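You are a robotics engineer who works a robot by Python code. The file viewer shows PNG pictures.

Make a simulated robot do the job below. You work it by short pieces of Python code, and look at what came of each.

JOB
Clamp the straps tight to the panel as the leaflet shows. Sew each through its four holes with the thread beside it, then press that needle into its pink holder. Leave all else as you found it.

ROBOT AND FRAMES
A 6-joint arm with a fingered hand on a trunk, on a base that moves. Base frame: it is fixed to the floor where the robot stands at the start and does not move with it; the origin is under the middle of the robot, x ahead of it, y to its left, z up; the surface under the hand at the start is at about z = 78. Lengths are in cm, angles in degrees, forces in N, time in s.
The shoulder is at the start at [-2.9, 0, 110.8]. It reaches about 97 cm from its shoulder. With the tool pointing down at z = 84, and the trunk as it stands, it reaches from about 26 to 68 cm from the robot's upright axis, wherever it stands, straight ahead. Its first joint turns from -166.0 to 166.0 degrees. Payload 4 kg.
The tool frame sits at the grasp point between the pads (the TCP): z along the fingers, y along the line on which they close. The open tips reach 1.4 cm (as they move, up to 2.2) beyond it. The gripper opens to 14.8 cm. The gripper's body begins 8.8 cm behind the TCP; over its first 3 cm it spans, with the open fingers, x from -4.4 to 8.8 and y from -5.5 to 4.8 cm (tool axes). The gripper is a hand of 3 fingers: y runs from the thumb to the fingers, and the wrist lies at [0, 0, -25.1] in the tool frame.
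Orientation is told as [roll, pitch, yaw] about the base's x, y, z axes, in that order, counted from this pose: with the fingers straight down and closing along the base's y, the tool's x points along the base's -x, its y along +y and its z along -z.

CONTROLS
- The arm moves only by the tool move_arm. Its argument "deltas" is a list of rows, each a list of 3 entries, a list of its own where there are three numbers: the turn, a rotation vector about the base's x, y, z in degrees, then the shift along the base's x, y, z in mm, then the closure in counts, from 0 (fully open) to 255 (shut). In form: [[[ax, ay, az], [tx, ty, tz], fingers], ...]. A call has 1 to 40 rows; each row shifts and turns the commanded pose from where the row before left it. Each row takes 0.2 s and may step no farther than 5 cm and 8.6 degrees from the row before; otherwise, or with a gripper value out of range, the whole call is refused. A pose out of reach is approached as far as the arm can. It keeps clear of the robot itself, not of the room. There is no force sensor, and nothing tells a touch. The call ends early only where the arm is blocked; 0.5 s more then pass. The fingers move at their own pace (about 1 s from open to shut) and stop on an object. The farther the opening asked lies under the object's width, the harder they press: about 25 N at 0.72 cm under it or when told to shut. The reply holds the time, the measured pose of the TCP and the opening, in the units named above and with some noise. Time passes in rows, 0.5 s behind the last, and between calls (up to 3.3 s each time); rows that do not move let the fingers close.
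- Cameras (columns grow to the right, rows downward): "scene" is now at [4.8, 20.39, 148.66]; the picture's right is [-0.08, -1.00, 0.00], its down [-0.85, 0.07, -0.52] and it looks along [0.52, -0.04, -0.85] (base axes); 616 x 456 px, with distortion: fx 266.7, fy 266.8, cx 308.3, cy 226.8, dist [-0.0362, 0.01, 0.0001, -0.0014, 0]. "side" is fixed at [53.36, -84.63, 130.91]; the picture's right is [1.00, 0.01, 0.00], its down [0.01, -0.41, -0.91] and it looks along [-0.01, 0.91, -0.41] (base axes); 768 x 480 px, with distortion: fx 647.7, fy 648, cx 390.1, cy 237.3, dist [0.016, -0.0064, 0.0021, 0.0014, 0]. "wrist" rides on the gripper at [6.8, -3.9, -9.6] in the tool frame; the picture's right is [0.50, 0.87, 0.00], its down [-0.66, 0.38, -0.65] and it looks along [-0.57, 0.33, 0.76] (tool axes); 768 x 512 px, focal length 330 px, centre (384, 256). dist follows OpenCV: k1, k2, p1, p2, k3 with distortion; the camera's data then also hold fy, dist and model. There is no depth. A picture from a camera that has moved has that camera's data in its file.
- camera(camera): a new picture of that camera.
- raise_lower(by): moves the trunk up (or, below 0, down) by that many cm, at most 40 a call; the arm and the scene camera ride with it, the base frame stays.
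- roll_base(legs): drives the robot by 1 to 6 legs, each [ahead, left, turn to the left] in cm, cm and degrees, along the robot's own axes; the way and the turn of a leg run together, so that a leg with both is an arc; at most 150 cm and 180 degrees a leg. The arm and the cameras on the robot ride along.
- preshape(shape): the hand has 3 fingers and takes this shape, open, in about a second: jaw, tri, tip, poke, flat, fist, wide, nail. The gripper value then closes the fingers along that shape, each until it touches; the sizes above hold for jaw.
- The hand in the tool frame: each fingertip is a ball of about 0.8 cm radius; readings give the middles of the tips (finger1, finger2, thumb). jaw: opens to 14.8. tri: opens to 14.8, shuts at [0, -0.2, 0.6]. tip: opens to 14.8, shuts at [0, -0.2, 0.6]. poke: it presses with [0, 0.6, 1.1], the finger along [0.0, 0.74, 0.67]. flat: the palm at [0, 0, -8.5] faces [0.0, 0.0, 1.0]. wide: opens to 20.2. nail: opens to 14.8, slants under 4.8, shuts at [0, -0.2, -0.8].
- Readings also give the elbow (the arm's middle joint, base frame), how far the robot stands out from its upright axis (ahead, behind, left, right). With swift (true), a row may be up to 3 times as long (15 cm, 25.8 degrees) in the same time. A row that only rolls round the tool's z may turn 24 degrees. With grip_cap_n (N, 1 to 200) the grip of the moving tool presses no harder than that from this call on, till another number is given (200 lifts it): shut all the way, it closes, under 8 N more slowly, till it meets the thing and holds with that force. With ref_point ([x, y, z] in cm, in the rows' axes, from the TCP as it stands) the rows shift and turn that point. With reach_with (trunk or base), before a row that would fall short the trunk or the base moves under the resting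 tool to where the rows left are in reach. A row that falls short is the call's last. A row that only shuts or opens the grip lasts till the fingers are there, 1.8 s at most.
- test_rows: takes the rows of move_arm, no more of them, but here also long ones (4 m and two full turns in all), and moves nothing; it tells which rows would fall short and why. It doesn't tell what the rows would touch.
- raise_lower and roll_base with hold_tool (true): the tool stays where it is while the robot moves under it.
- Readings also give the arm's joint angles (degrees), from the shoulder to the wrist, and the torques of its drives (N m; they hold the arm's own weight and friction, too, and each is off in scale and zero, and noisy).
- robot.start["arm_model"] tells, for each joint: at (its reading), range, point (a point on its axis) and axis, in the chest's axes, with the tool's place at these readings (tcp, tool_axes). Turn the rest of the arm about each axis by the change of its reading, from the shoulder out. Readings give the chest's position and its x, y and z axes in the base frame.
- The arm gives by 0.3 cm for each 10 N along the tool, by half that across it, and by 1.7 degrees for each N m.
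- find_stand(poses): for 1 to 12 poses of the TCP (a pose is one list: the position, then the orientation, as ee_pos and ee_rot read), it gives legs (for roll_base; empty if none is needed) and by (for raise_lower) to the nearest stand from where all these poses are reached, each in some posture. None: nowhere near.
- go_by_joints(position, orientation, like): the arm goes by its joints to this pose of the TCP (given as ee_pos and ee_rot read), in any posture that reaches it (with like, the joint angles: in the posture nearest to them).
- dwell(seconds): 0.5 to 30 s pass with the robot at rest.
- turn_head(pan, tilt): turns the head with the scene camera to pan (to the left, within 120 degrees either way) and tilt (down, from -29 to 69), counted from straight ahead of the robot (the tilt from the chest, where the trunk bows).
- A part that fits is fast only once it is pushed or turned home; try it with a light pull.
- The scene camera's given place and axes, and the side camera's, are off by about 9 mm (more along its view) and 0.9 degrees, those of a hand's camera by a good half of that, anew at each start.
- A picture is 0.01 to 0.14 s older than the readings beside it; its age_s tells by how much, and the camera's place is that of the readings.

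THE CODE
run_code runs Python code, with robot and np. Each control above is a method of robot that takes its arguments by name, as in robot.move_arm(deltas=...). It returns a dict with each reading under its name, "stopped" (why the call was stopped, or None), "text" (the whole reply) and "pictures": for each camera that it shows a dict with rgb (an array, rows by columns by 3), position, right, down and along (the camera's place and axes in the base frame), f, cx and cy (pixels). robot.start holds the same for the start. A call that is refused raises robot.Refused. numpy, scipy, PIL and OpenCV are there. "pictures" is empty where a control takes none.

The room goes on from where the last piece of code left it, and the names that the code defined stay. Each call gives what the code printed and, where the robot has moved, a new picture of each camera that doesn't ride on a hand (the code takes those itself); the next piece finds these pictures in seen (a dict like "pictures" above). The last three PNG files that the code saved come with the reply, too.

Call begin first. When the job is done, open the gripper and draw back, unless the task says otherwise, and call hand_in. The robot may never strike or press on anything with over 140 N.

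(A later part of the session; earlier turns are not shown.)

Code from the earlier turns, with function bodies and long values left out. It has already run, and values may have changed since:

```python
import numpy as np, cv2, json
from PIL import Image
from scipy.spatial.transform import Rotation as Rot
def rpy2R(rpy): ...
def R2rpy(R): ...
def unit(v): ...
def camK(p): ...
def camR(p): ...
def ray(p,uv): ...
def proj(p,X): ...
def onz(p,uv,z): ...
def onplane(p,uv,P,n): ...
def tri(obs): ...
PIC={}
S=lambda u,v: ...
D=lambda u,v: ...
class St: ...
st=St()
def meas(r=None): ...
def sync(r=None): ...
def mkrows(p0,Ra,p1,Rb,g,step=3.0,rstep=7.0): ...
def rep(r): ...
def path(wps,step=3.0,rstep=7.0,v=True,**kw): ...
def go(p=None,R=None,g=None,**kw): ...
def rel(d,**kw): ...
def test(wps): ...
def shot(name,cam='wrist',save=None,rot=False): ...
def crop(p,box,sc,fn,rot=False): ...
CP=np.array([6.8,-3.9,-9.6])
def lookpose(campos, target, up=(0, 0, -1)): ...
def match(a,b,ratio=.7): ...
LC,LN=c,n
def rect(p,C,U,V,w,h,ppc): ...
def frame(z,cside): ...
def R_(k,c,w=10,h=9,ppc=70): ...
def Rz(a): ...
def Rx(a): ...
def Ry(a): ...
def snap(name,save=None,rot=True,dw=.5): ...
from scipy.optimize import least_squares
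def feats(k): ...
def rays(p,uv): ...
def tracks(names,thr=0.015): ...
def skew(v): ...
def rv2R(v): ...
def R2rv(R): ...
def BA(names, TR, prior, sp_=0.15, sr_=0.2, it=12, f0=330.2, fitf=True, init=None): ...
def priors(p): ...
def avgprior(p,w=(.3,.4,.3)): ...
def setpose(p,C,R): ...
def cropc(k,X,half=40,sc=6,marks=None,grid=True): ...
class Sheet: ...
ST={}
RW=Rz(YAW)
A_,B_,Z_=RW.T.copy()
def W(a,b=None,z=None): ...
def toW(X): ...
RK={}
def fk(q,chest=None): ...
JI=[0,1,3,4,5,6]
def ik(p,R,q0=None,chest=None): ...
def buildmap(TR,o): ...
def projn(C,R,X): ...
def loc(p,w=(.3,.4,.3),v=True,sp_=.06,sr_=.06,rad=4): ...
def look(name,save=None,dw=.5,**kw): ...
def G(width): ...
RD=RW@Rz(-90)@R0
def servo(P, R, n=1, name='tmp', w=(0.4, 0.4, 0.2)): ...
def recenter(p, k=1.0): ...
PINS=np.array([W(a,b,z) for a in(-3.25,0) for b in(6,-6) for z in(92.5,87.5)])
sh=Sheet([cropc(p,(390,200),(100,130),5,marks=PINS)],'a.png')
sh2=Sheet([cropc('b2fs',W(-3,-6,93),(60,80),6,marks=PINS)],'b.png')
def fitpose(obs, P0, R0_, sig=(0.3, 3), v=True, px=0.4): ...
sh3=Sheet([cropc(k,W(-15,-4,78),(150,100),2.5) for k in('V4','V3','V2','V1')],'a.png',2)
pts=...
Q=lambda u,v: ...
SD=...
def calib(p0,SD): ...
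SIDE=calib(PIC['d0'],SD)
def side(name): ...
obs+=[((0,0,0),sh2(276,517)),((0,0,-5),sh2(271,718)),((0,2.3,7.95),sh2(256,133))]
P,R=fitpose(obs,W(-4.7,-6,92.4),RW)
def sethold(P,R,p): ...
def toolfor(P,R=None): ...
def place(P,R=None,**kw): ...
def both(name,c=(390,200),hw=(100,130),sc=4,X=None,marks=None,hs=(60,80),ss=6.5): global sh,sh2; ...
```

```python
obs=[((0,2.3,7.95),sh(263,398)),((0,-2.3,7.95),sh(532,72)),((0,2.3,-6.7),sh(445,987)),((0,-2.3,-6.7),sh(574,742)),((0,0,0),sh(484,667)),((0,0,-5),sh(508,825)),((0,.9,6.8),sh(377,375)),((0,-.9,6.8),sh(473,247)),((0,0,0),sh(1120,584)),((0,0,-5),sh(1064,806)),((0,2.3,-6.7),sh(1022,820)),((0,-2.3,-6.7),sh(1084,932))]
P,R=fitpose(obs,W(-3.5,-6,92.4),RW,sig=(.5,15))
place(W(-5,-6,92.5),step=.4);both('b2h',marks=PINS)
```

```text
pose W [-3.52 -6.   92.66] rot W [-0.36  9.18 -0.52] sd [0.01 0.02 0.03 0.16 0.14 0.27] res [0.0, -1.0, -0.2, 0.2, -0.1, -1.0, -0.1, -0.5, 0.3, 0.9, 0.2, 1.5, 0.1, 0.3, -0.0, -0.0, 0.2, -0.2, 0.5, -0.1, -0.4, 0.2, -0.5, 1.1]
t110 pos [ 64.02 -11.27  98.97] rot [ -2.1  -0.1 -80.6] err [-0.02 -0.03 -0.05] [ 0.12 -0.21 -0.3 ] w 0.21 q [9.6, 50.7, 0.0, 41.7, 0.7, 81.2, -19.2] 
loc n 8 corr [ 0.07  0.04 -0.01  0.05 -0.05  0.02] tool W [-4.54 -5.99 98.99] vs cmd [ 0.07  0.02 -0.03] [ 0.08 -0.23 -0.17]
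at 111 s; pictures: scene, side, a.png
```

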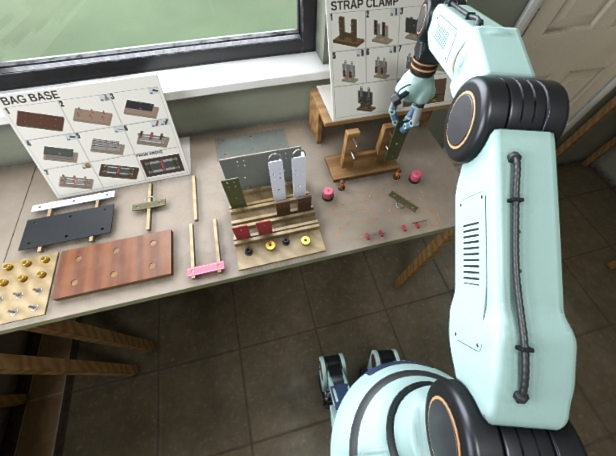

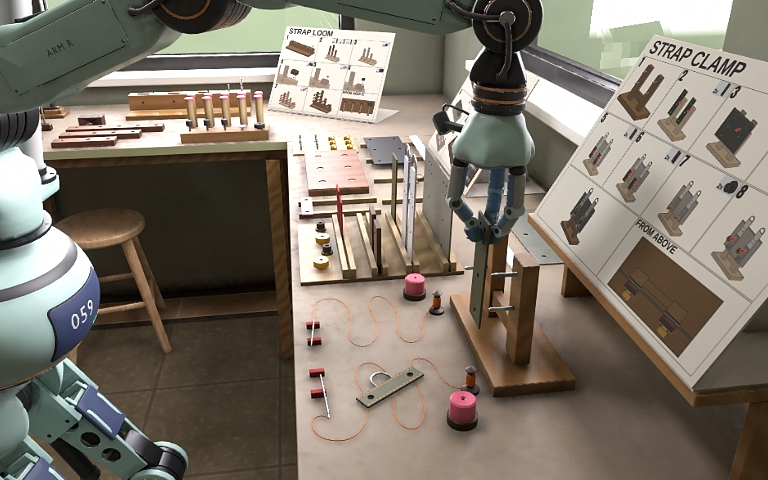

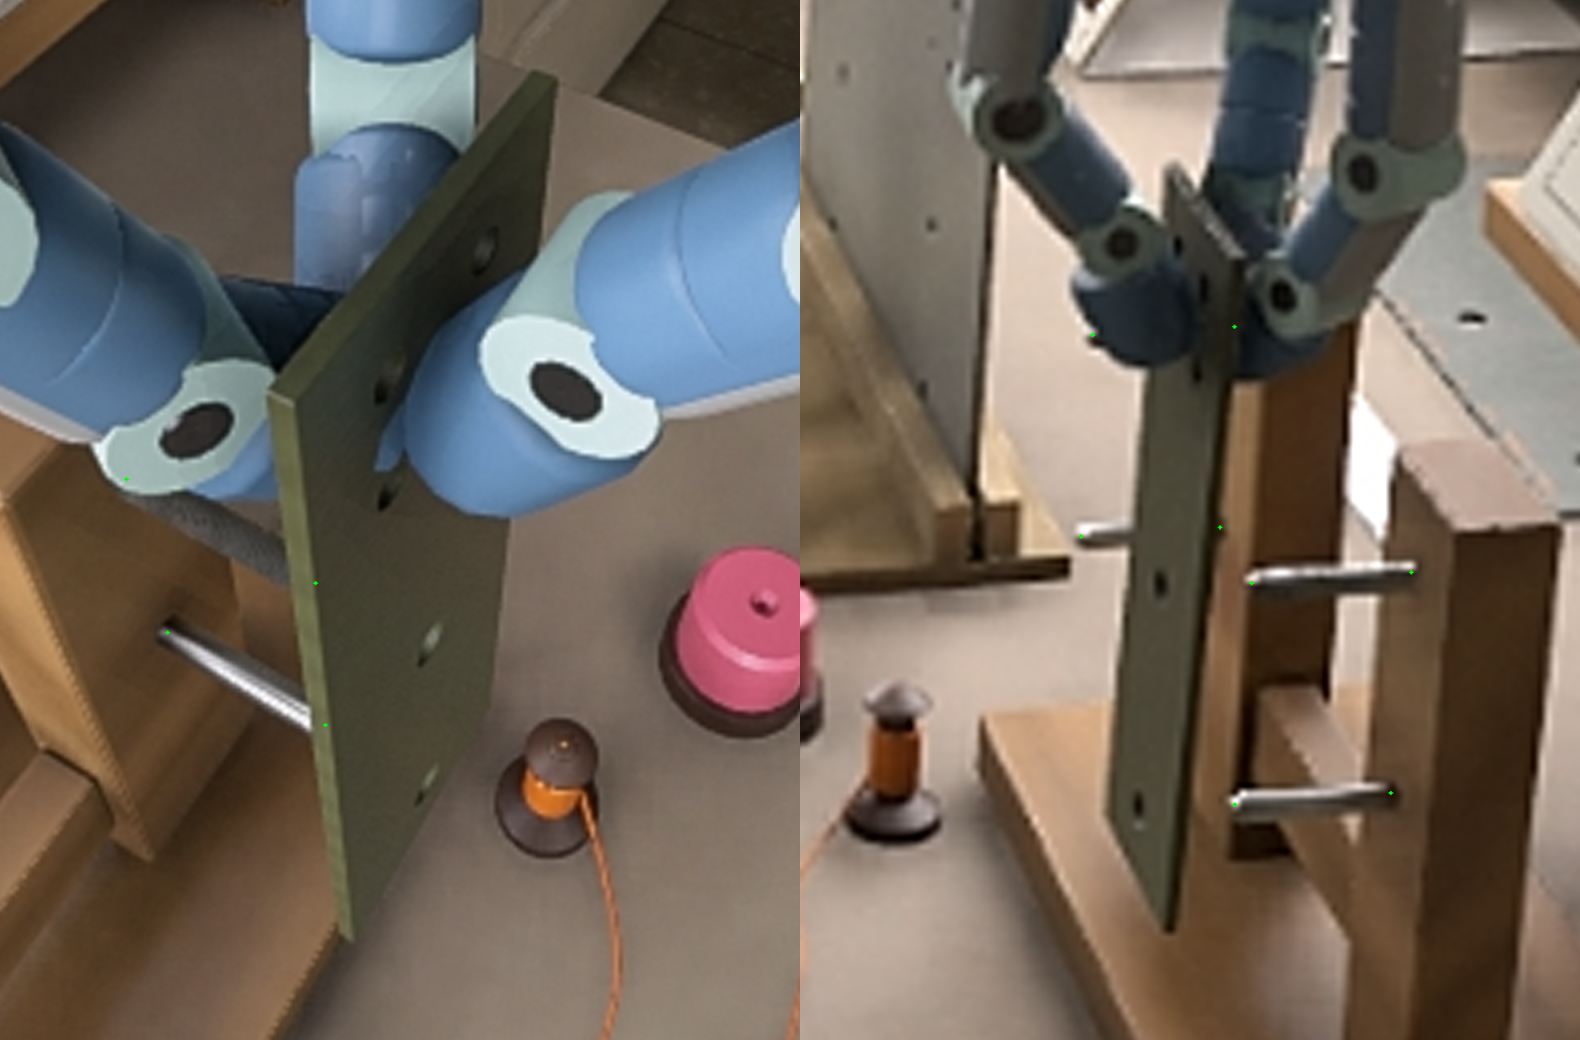

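```python
def toolR(z,y):
    z=unit(z);y=np.array(y,float);y=unit(y-z*np.dot(y,z));return np.array([np.cross(y,z),y,z]).T
RH=toolR(A_,-Z_)  # horizontal, thumb on top
print(RH@CP)
ch0=(np.array(st.last['chest position']),np.array(st.last['chest axes']))
def ikall(P,R,chest=None):
    out=[]
    for q5,q6 in((0,60),(0,-60),(90,60),(-90,60),(90,-60),(-90,-60)):
        q,e=ik(P,R,[0,30,0,80,q5,q6,0],chest);q=(q+180)%360-180
        if e<.05 and q[3]>0 and not any(np.abs(q-o).max()<2 for o in out): out.append(q)
    return out
keys=dict(panel=(W(-1.2,34,94),RD),top=(W(0,-6,103),RD),back=(W(4,-6,99),RD),red=(W(-19.5,43.5,85),RH),brown=(W(-14.5,24.6,85),RH),hL=(W(-3,6,92),RH),hR=(W(-3,-6,87.5),RH),cap=(W(-22,26,80),RD),ndl=(W(-26,5,80),RD))
for dx in(0,8,12):
    print(dx)
    for k,(P_,R_) in keys.items(): print('  ',k,[q[JI].round().tolist() for q in ikall(P_,R_,(ch0[0]+[dx,0,0],ch0[1]))])
```

```text
[-8.34 -8.3   3.9 ]
0
   panel [[-25.0, 57.0, 38.0, -4.0, 77.0, 16.0]]
   top []
   back []
   red [[-53.0, 66.0, 116.0, -136.0, 99.0, -1.0], [-53.0, 66.0, 116.0, 44.0, -99.0, 179.0]]
   brown [[-23.0, 63.0, 125.0, -166.0, 107.0, 1.0], [-23.0, 63.0, 125.0, 14.0, -107.0, -179.0]]
   hL [[4.0, 52.0, 113.0, 166.0, 84.0, 2.0], [4.0, 52.0, 113.0, -14.0, -84.0, -178.0]]
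   hR [[18.0, 61.0, 100.0, 153.0, 82.0, 7.0], [18.0, 61.0, 100.0, -27.0, -82.0, -173.0]]
   cap [[-21.0, 37.0, 108.0, -7.0, 26.0, 18.0], [-21.0, 37.0, 108.0, 173.0, -26.0, -162.0]]
   ndl [[5.0, 34.0, 116.0, 2.0, 22.0, -16.0], [5.0, 34.0, 116.0, -178.0, -22.0, 164.0]]
8
   panel [[-28.0, 42.0, 70.0, -5.0, 61.0, 21.0]]
   top [[10.0, 39.0, 58.0, 1.0, 75.0, -20.0]]
   back [[8.0, 49.0, 44.0, 1.0, 78.0, -18.0]]
   red [[-64.0, 67.0, 121.0, -124.0, 103.0, 6.0], [-64.0, 67.0, 121.0, 56.0, -103.0, -174.0]]
   brown [[-30.0, 67.0, 135.0, -157.0, 119.0, 7.0], [-30.0, 67.0, 135.0, 23.0, -119.0, -173.0]]
   hL [[5.0, 51.0, 127.0, 165.0, 96.0, -1.0], [5.0, 51.0, 127.0, -15.0, -96.0, 179.0]]
   hR [[21.0, 59.0, 115.0, 150.0, 93.0, 2.0], [21.0, 59.0, 115.0, -30.0, -93.0, -178.0]]
   cap [[-25.0, 32.0, 123.0, -12.0, 17.0, 27.0], [-25.0, 32.0, 123.0, 168.0, -17.0, -153.0]]
   ndl [[6.0, 29.0, 131.0, 4.0, 12.0, -20.0]]
12
   panel [[-30.0, 36.0, 80.0, -5.0, 56.0, 23.0]]
   top [[10.0, 32.0, 71.0, 2.0, 69.0, -20.0]]
   back [[9.0, 40.0, 62.0, 1.0, 69.0, -19.0]]
   red [[-70.0, 68.0, 123.0, -117.0, 104.0, 9.0], [-70.0, 68.0, 123.0, 63.0, -104.0, -171.0]]
   brown [[-35.0, 70.0, 138.0, -150.0, 124.0, 13.0], [-35.0, 70.0, 138.0, 30.0, -124.0, -167.0]]
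   hL [[6.0, 51.0, 133.0, 165.0, 103.0, -3.0], [6.0, 51.0, 134.0, -16.0, -103.0, 177.0]]
   hR [[23.0, 59.0, 121.0, 147.0, 98.0, -1.0], [23.0, 59.0, 121.0, -33.0, -98.0, 179.0]]
   cap [[-28.0, 30.0, 130.0, -18.0, 13.0, 36.0], [-28.0, 30.0, 130.0, 162.0, -13.0, -144.0]]
   ndl [[7.0, 27.0, 138.0, 9.0, 6.0, -25.0]]
at 111 s; pictures: none, as the robot has not moved
```

```python
place(W(-7,-6,93.5));p=look('pre')
r=robot.roll_base(legs=[[9,0,0]],hold_tool=True);print(r['text']);st.last=r
p=look('post','w.png',w=(.5,.5,0),rad=8,sp_=.3,sr_=.3)
print(st.p,st.last['ee_pos'],st.last['ee_rot'],R2rpy(st.R))
```

```text
t111 pos [ 62.12 -11.69 100.01] rot [ -1.9  -0.1 -80.5] err [ 0.05 -0.12 -0.01] [ 0.15 -0.4  -0.2 ] w 0.21 q [10.3, 45.5, 0.0, 50.3, 0.8, 77.7, -19.9] 
loc n 14 corr [ 0.1  -0.   -0.04  0.07 -0.1   0.02] tool W [-6.42 -6.06 99.97] vs cmd [ 0.19 -0.04 -0.05] [ 0.15 -0.2  -0.11]
t: 113.9
ee_pos: [62.11, -11.62, 99.96]
ee_rot: [-2.4, 0.1, -80.4]
grip_width: 0.21
shape: jaw
fingertips: [[0.48, 0.53, 0.49], [-0.51, 0.51, 0.41], [-0.03, -0.78, 0.55]]
joint angles: [11.9, 29.6, 0.0, 80.3, 1.0, 64.0, -21.8]
joint torques: [0.63, -16.11, 0.57, -9.56, -0.29, 0.08, -0.1]
elbow: [31.63, -4.57, 137.87]
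trunk travel left (down, up): [-25.9, 5.8]
robot x, y, heading: [8.94, -0.12, 0.1]
stands out: [59.3, 28.8, 34.0, 26.0]
chest position: [3.14, 0.07, 111.28]
chest axes: [[0.989, 0.0, -0.1478], [0.0, 1.0, 0.0], [0.1478, 0.0, 0.989]]
head pan, tilt: [-4.6, 58.6]
loc n 16 corr [ 0.08  0.01 -0.08  0.   -0.05  0.07] tool W [-6.47 -6.07 99.91] vs cmd [ 0.14 -0.05 -0.11] [ 0.21  0.08 -0.12]
[ 62.07 -11.57 100.02] [62.06, -11.62, 99.97] [-2.4, 0.1, -80.4] [ -2.32  -0.18 -80.3 ]
at 114 s; pictures: scene, side, w.png
```

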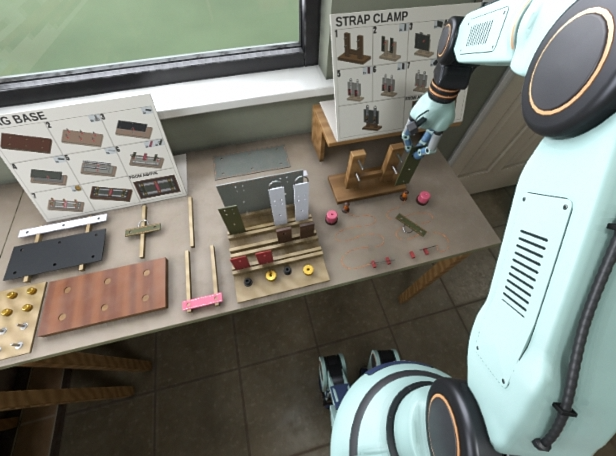

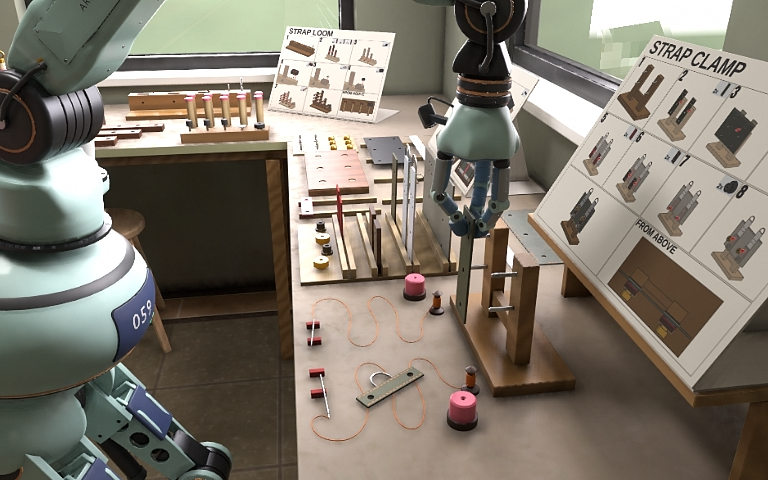

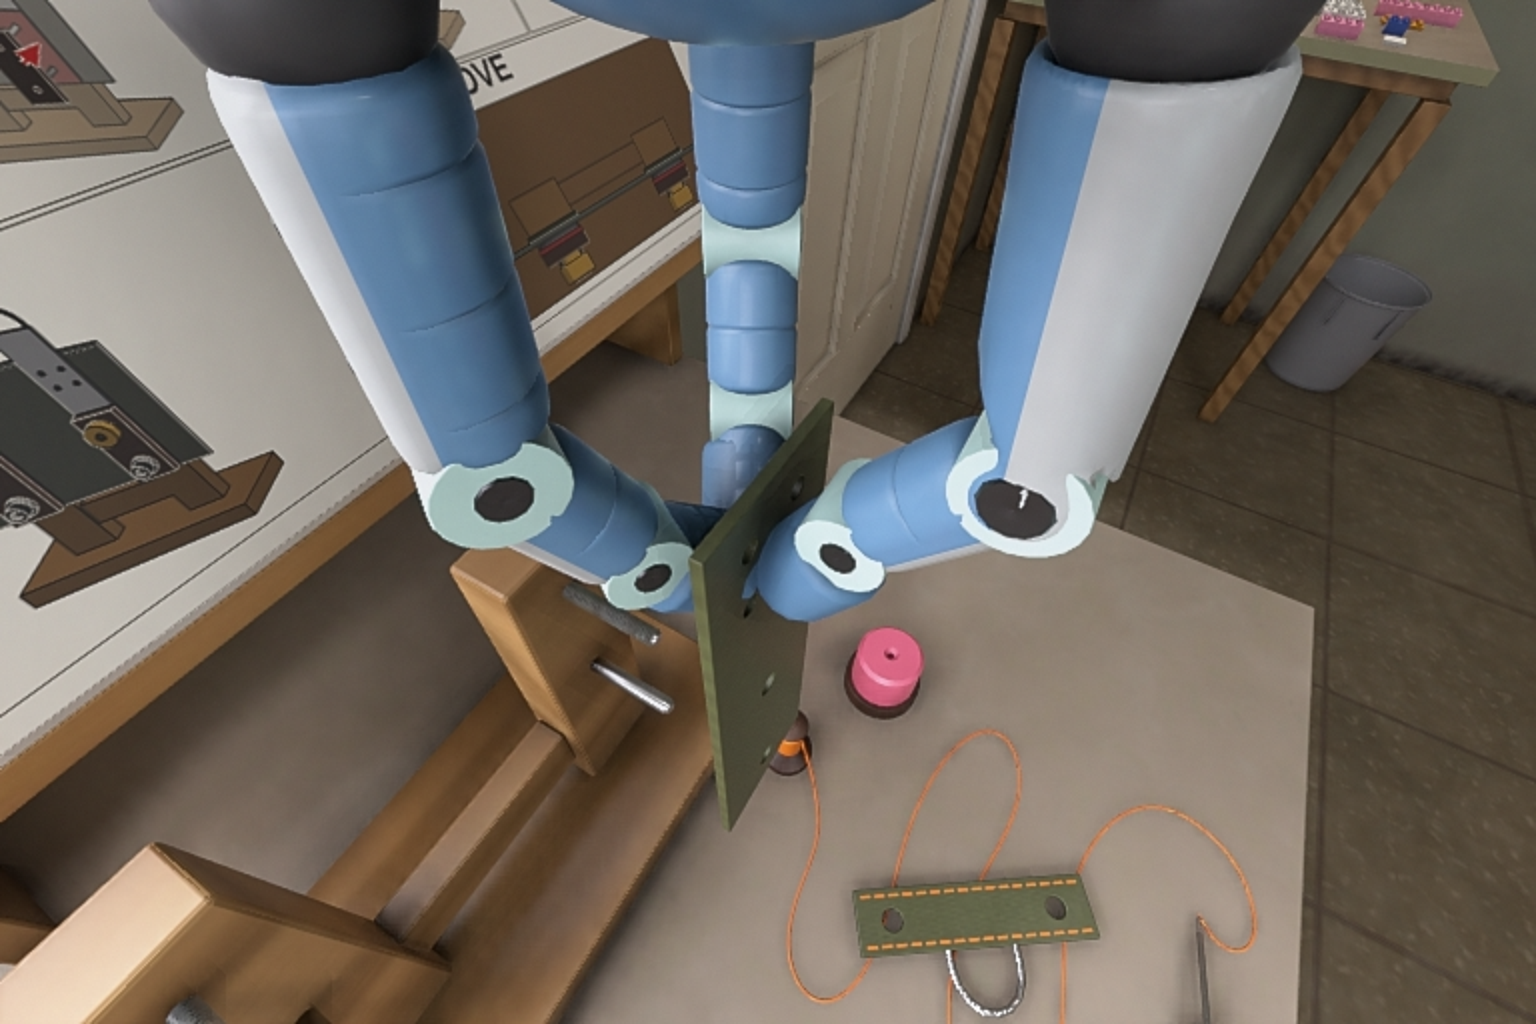

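```python
go(g=255,grip_cap_n=200,v=False)
place(W(-4.2,-6,92.47));p=both('b2i',marks=PINS);print(st.last['fingertips'])
Image.open('a.png').save('b.png')
def wiggle(P,R=None,rad=.1,adv=.6,turns=3,n=8,ax=None,u=None,v=None):
    ax=A_ if ax is None else ax;u=B_ if u is None else u;v=Z_ if v is None else v
    N=turns*n;w=[]
    for i in range(1,N+1):
        t=2*np.pi*i/n;r=rad*min(1,i/(n/2),(N-i)/(n/2))
        w.append(toolfor(P+ax*adv*i/N+r*(np.cos(t)*u+np.sin(t)*v),R))
    return path(w)
place(W(-3.5,-6,92.47),step=.3);wiggle(W(-3.5,-6,92.47),adv=.7);both('b2j',marks=PINS)
```

```text
t116 pos [ 65.14 -11.15  99.03] rot [ -2.4   0.1 -80.4] err [ 0.31 -0.04  0.04] [ 0.26  0.12 -0.1 ] w 0.23 q [10.9, 34.7, 0.0, 72.5, 0.8, 66.7, -20.7] 
loc n 5 corr [ 0.08 -0.04  0.02  0.01 -0.02 -0.01] tool W [-3.56 -6.12 99.03] vs cmd [ 0.25 -0.1   0.04] [ 0.18  0.02 -0.13]
[[0.48, 0.53, 0.49], [-0.51, 0.51, 0.41], [-0.03, -0.78, 0.55]]
t118 pos [ 65.65 -11.03  99.04] rot [ -2.5   0.  -80.5] err [ 0.13 -0.04  0.05] [ 0.15  0.21 -0.2 ] w 0.23 q [10.6, 35.6, 0.0, 71.0, 0.8, 67.5, -20.4] 
t123 pos [ 66.26 -11.    98.77] rot [ -2.5   0.  -80.5] err [ 0.05 -0.12 -0.22] [ 0.15  0.21 -0.2 ] w 0.24 q [10.4, 36.6, 0.0, 69.3, 0.7, 68.2, -20.2] 
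loc n 9 corr [ 0.01  0.   -0.01  0.03 -0.01 -0.02] tool W [-2.35 -6.1  98.86] vs cmd [ 0.06 -0.08 -0.13] [ 0.14  0.1  -0.16]
at 123 s; pictures: scene, side, b.png, a.png
```

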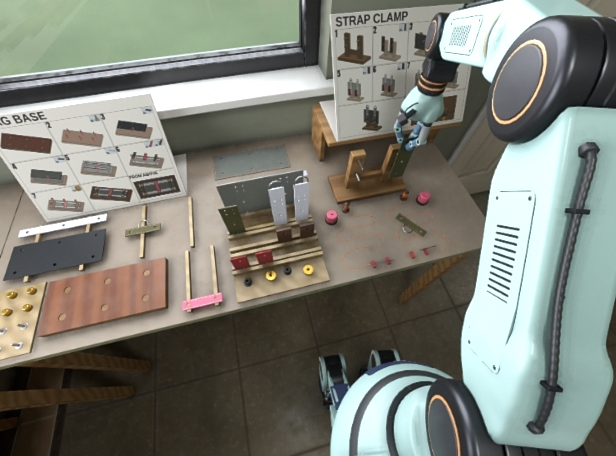

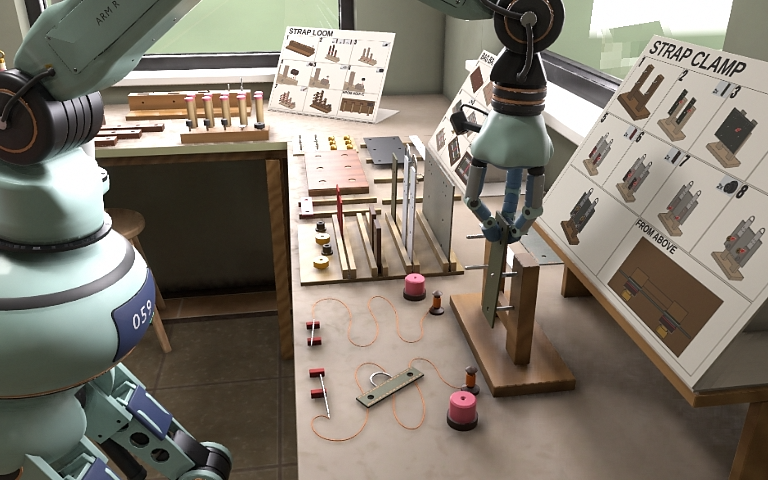

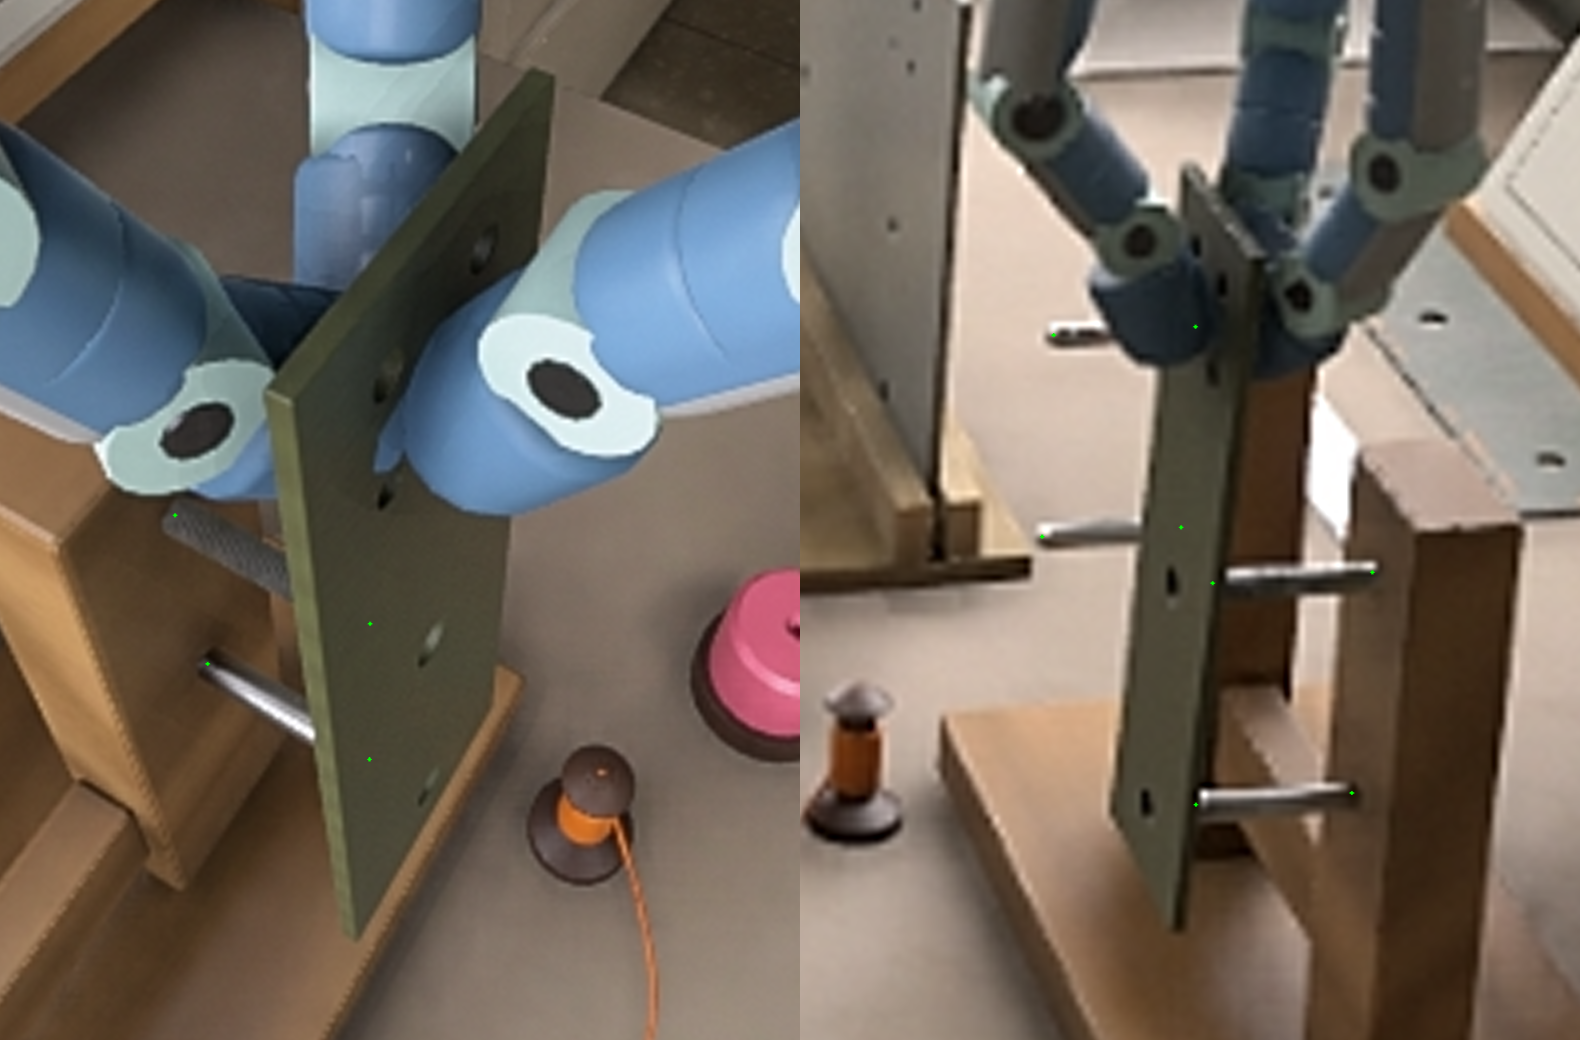

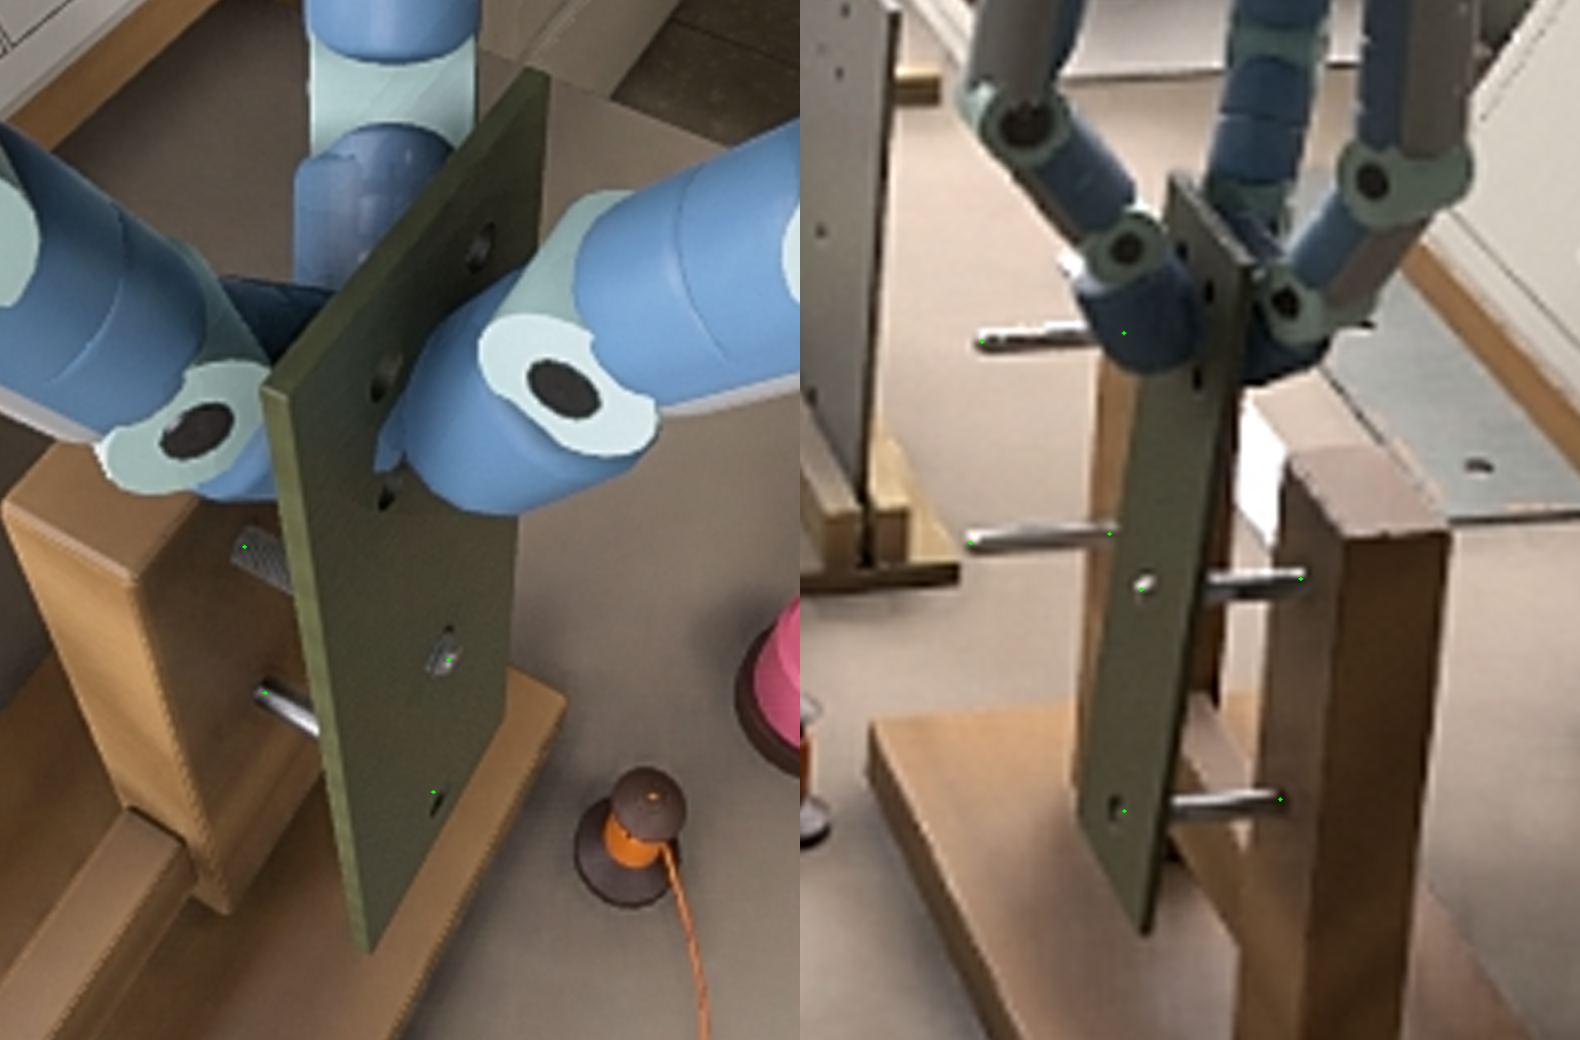

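```python
Rt=RW@Ry(-3)
place(W(-2.8,-6,92.5),Rt,v=False);wiggle(W(-2.8,-6,92.5),Rt,rad=.07,adv=.7,turns=2);both('b2k',marks=PINS)
```

```text
t128 pos [ 66.64 -10.81  98.89] rot [  0.6   0.1 -80.5] err [ 0.07  0.01 -0.14] [ 0.27  0.13 -0.19] w 0.22 q [10.7, 35.2, 0.0, 71.8, 2.1, 64.1, -21.0] 
loc n 4 corr [ 0.05 -0.02  0.    0.01 -0.01 -0.01] tool W [-1.93 -6.07 98.93] vs cmd [ 0.13 -0.05 -0.1 ] [ 0.22  0.04 -0.13]
at 128 s; pictures: scene, side, a.png
```

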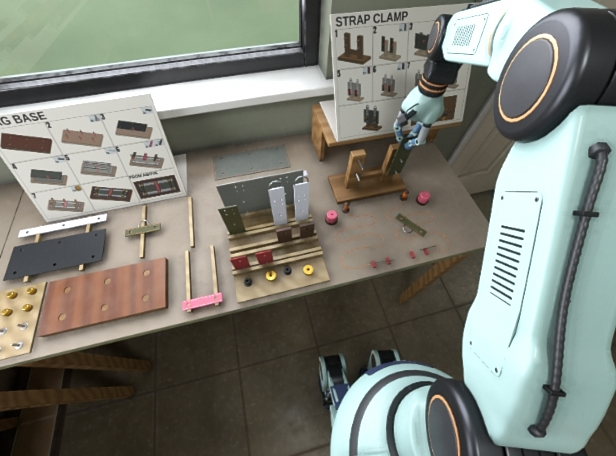

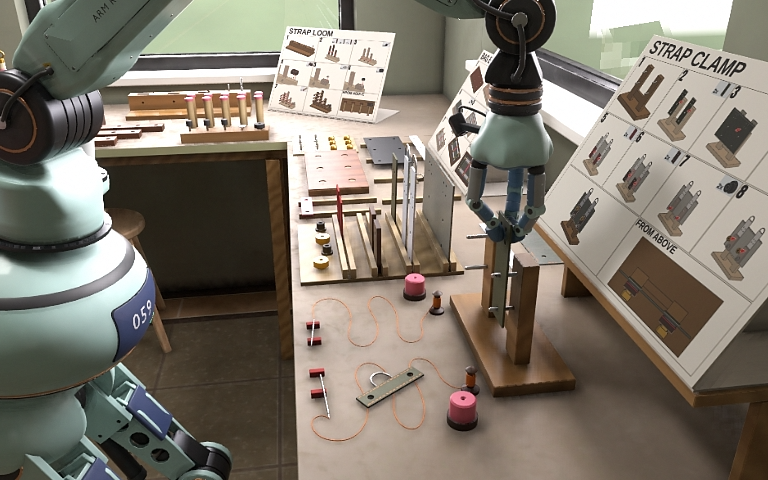

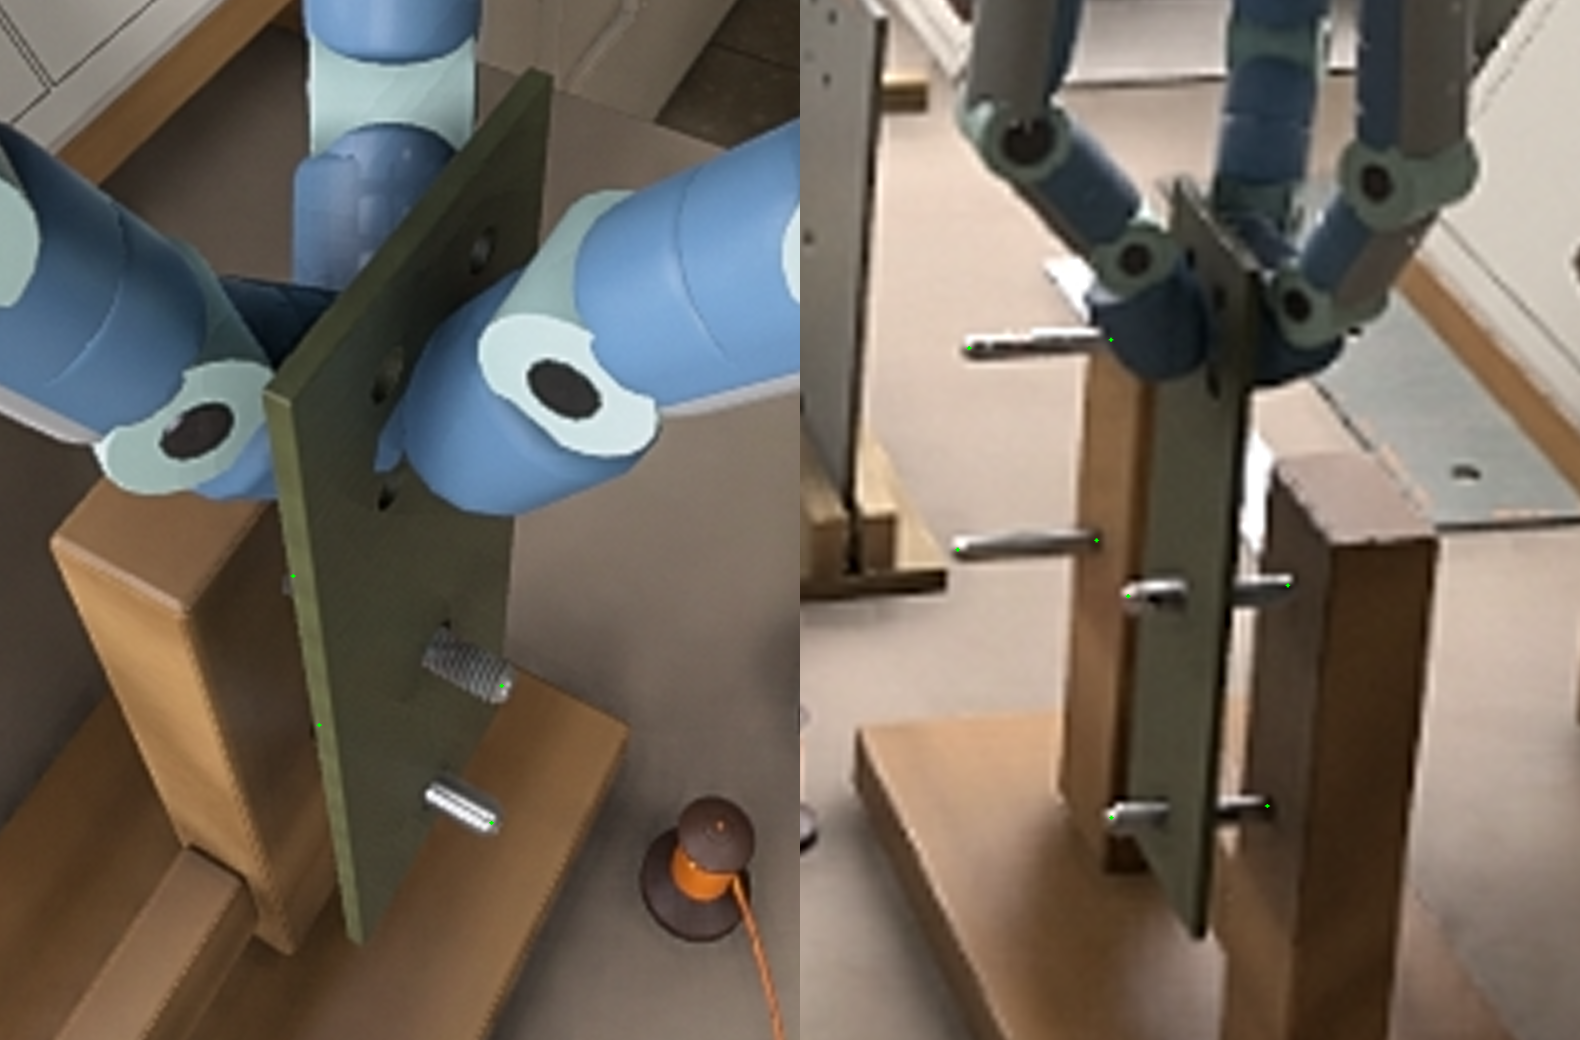

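```python
wiggle(W(-2.1,-6,92.52),Rt,rad=.04,adv=1.7,turns=2);both('b2l',marks=PINS);Image.open('a.png').save('b.png')
go(g=G(2.2));rel([0,0,5]);both('b2m',X=W(-1,-6,94),marks=PINS)
```

```text
t132 pos [ 68.28 -10.57  98.89] rot [  0.6   0.1 -80.5] err [ 0.04 -0.03 -0.16] [ 0.27  0.13 -0.19] w 0.22 q [10.2, 37.9, 0.0, 66.7, 1.9, 66.5, -20.4] 
loc n 8 corr [ 0.08 -0.05 -0.01  0.   -0.01 -0.  ] tool W [-0.23 -6.11 98.89] vs cmd [ 0.13 -0.09 -0.16] [ 0.22  0.02 -0.11]
t133 pos [ 68.27 -10.57  98.9 ] rot [  0.6   0.1 -80.5] err [ 0.03 -0.03 -0.15] [ 0.27  0.13 -0.19] w 2.31 q [10.2, 37.9, 0.0, 66.7, 1.9, 66.5, -20.4] 
t134 pos [ 68.26 -10.54 104.04] rot [  0.7   0.1 -80.5] err [ 0.02 -0.   -0.01] [ 0.29  0.03 -0.19] w 2.28 q [10.3, 35.6, 0.0, 62.3, 1.9, 73.2, -20.2] 
loc n 18 corr [ 0.09  0.   -0.02  0.03 -0.01 -0.01] tool W [ -0.19  -5.98 103.99] vs cmd [ 0.16  0.04 -0.06] [ 0.23  0.02 -0.15]
at 135 s; pictures: scene, side, b.png, a.png
```

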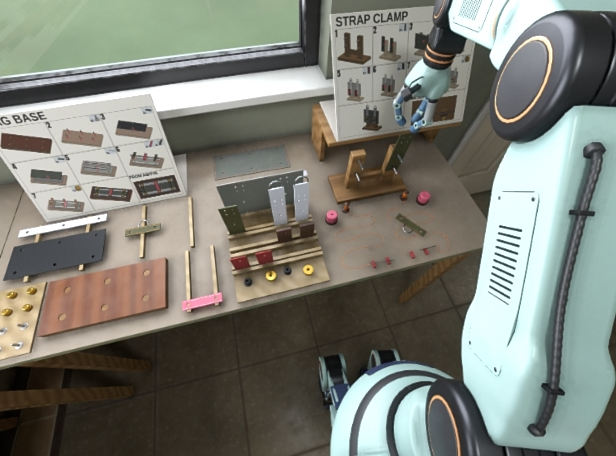

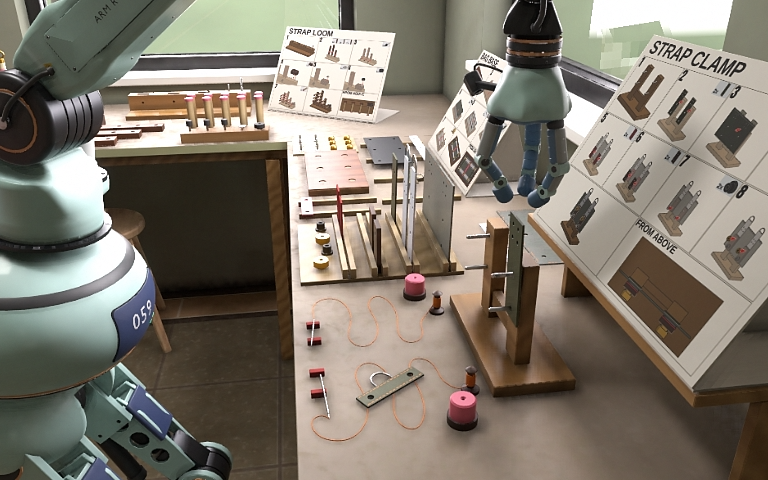

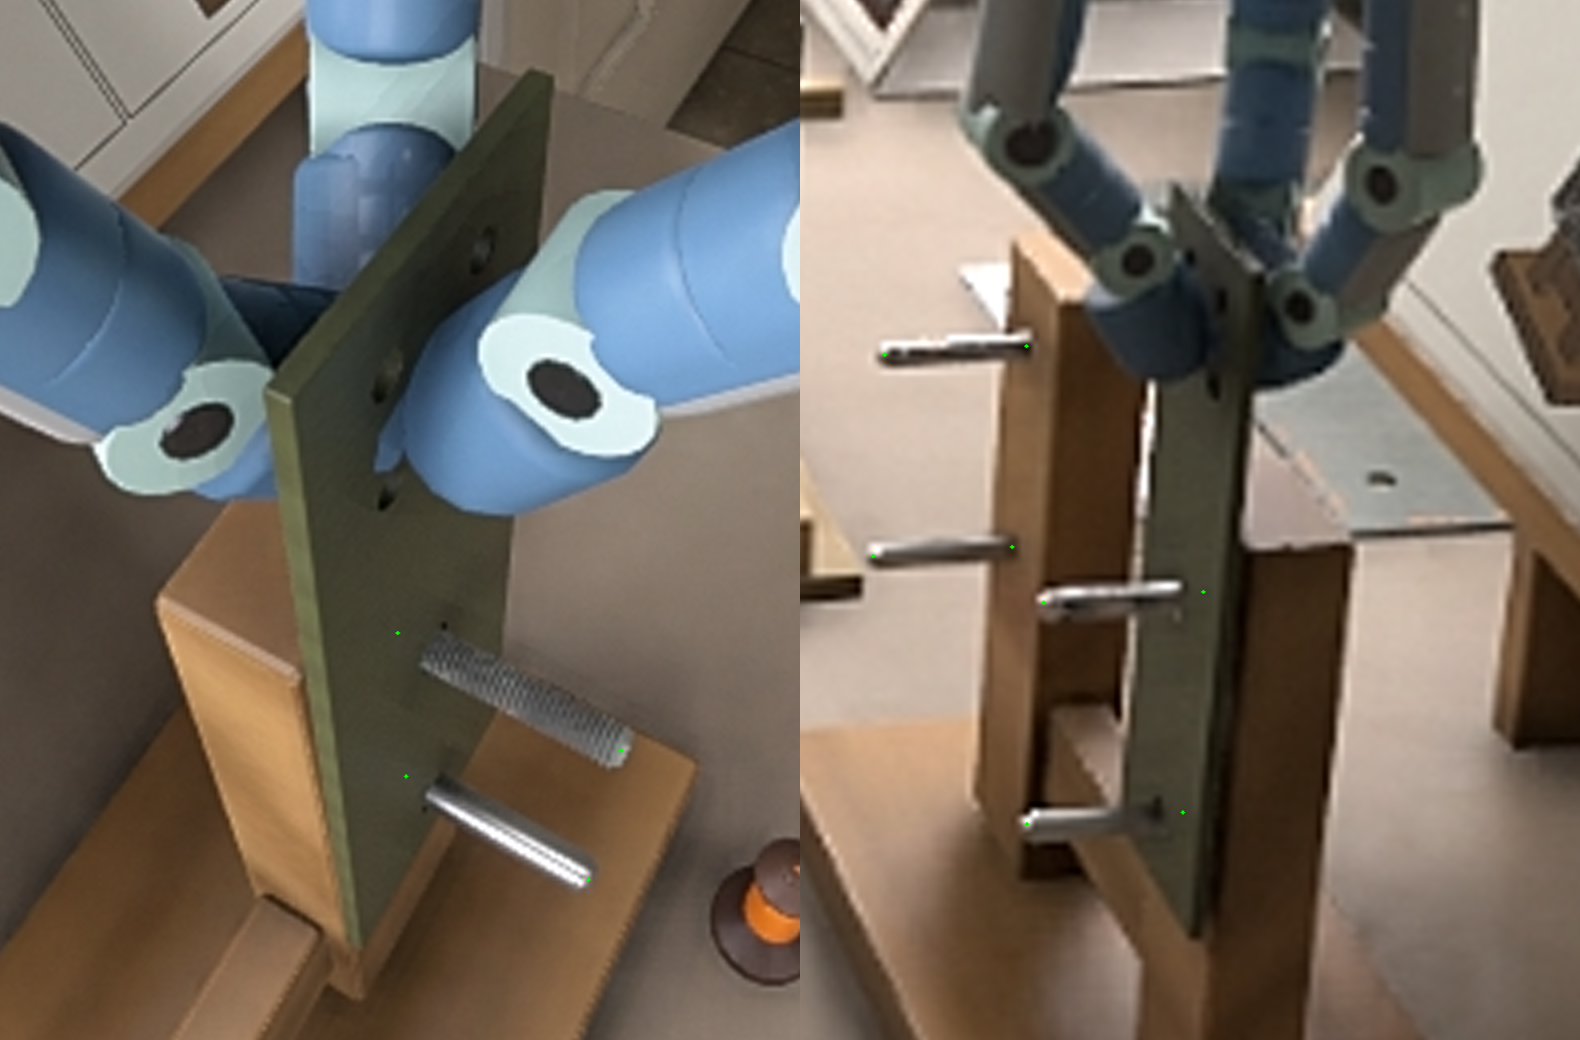

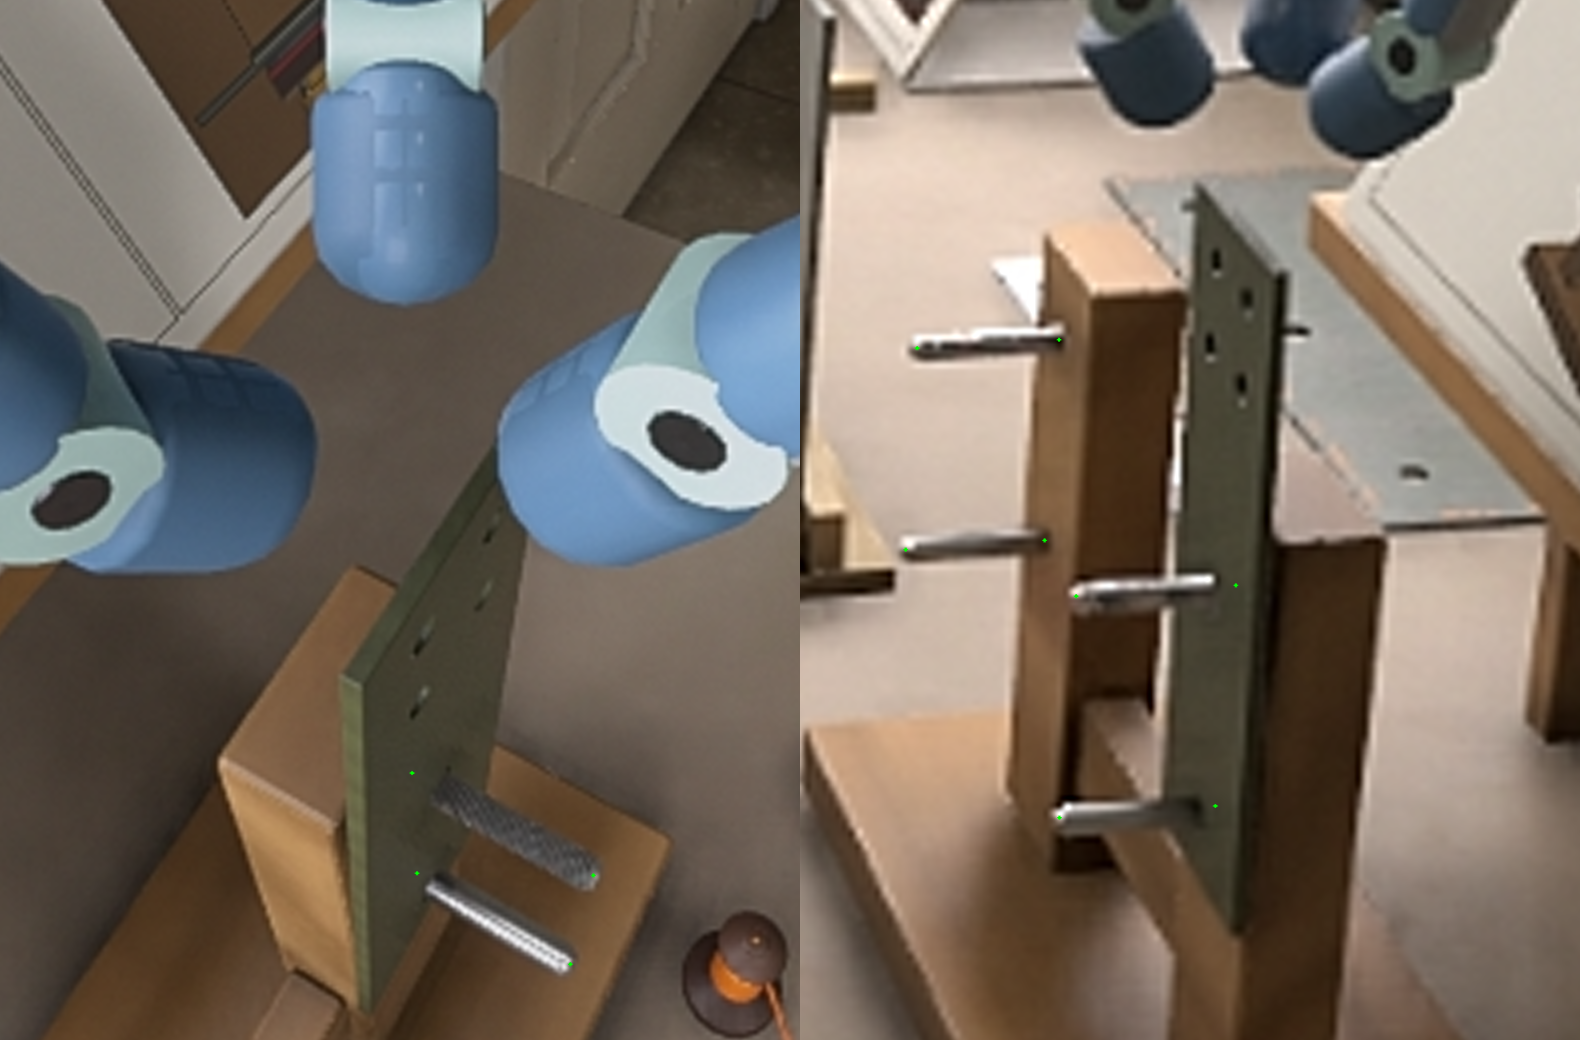

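```python
def picktop(a,b,z,name,zup=104,hov=101):
    path([(st.p*[1,1,0]+[0,0,max(st.p[2],107)],RD),(W(a,b,max(107,hov+4)),RD,G(2.2)),(W(a,b,hov),RD)],v=False)
    go(W(a,b,z),step=1.5);p=look(name+'a');d=W(a,b,z)-p['TP']
    if np.abs(d).max()>.1: rel(d,v=False)
    go(g=255,grip_cap_n=200,v=False);p=look(name+'b');print(st.last['fingertips'],st.last['grip_width'])
    rel([0,0,3],step=1,v=False);go(st.p*[1,1,0]+[0,0,zup]);return p
p=picktop(-7.62,43.45,91.75,'b1')
path([(W(-14,42,104),RD),(W(-14,6,104),RD),(W(-7,6,98.95),RD)],v=False)
go(W(-4.6,6,98.95),step=1.5);p=both('b1f',marks=PINS)
```

```text
t141 pos [53.01 37.04 91.69] rot [  0.    0.2 -80.5] err [ 0.14 -0.   -0.06] [ 0.2   0.03 -0.05] w 2.28 q [-39.0, 39.4, 0.0, 80.1, -6.5, 53.9, 33.0] 
loc n 0 corr [0. 0. 0. 0. 0. 0.] tool W [-7.54 43.43 91.69] vs cmd [ 0.08 -0.02 -0.06] [ 0.16 -0.05 -0.03]
loc n 0 corr [0. 0. 0. 0. 0. 0.] tool W [-7.54 43.43 91.69] vs cmd [ 0.08 -0.02 -0.06] [ 0.16 -0.04 -0.03]
[[0.46, 0.44, 0.47], [-0.49, 0.38, 0.5], [0.02, -0.85, 0.47]] 0.41
t146 pos [ 52.98  37.11 103.79] rot [  0.1   0.2 -80.4] err [ 0.11  0.07 -0.21] [ 0.21 -0.07  0.05] w 0.41 q [-40.3, 31.7, 0.0, 72.8, -5.7, 68.9, 32.4] 
t150 pos [62.31  0.69 98.83] rot [ -0.1   0.2 -80.5] err [ 0.25  0.08 -0.12] [ 0.18  0.13 -0.05] w 0.41 q [-0.6, 27.2, 0.0, 86.3, 0.1, 58.0, -9.0] 
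loc n 3 corr [ 0.05  0.02 -0.01  0.   -0.01  0.02] tool W [-4.4   6.07 98.86] vs cmd [ 0.2   0.07 -0.09] [ 0.14 -0.03 -0.01]
at 151 s; pictures: scene, side, a.png
```

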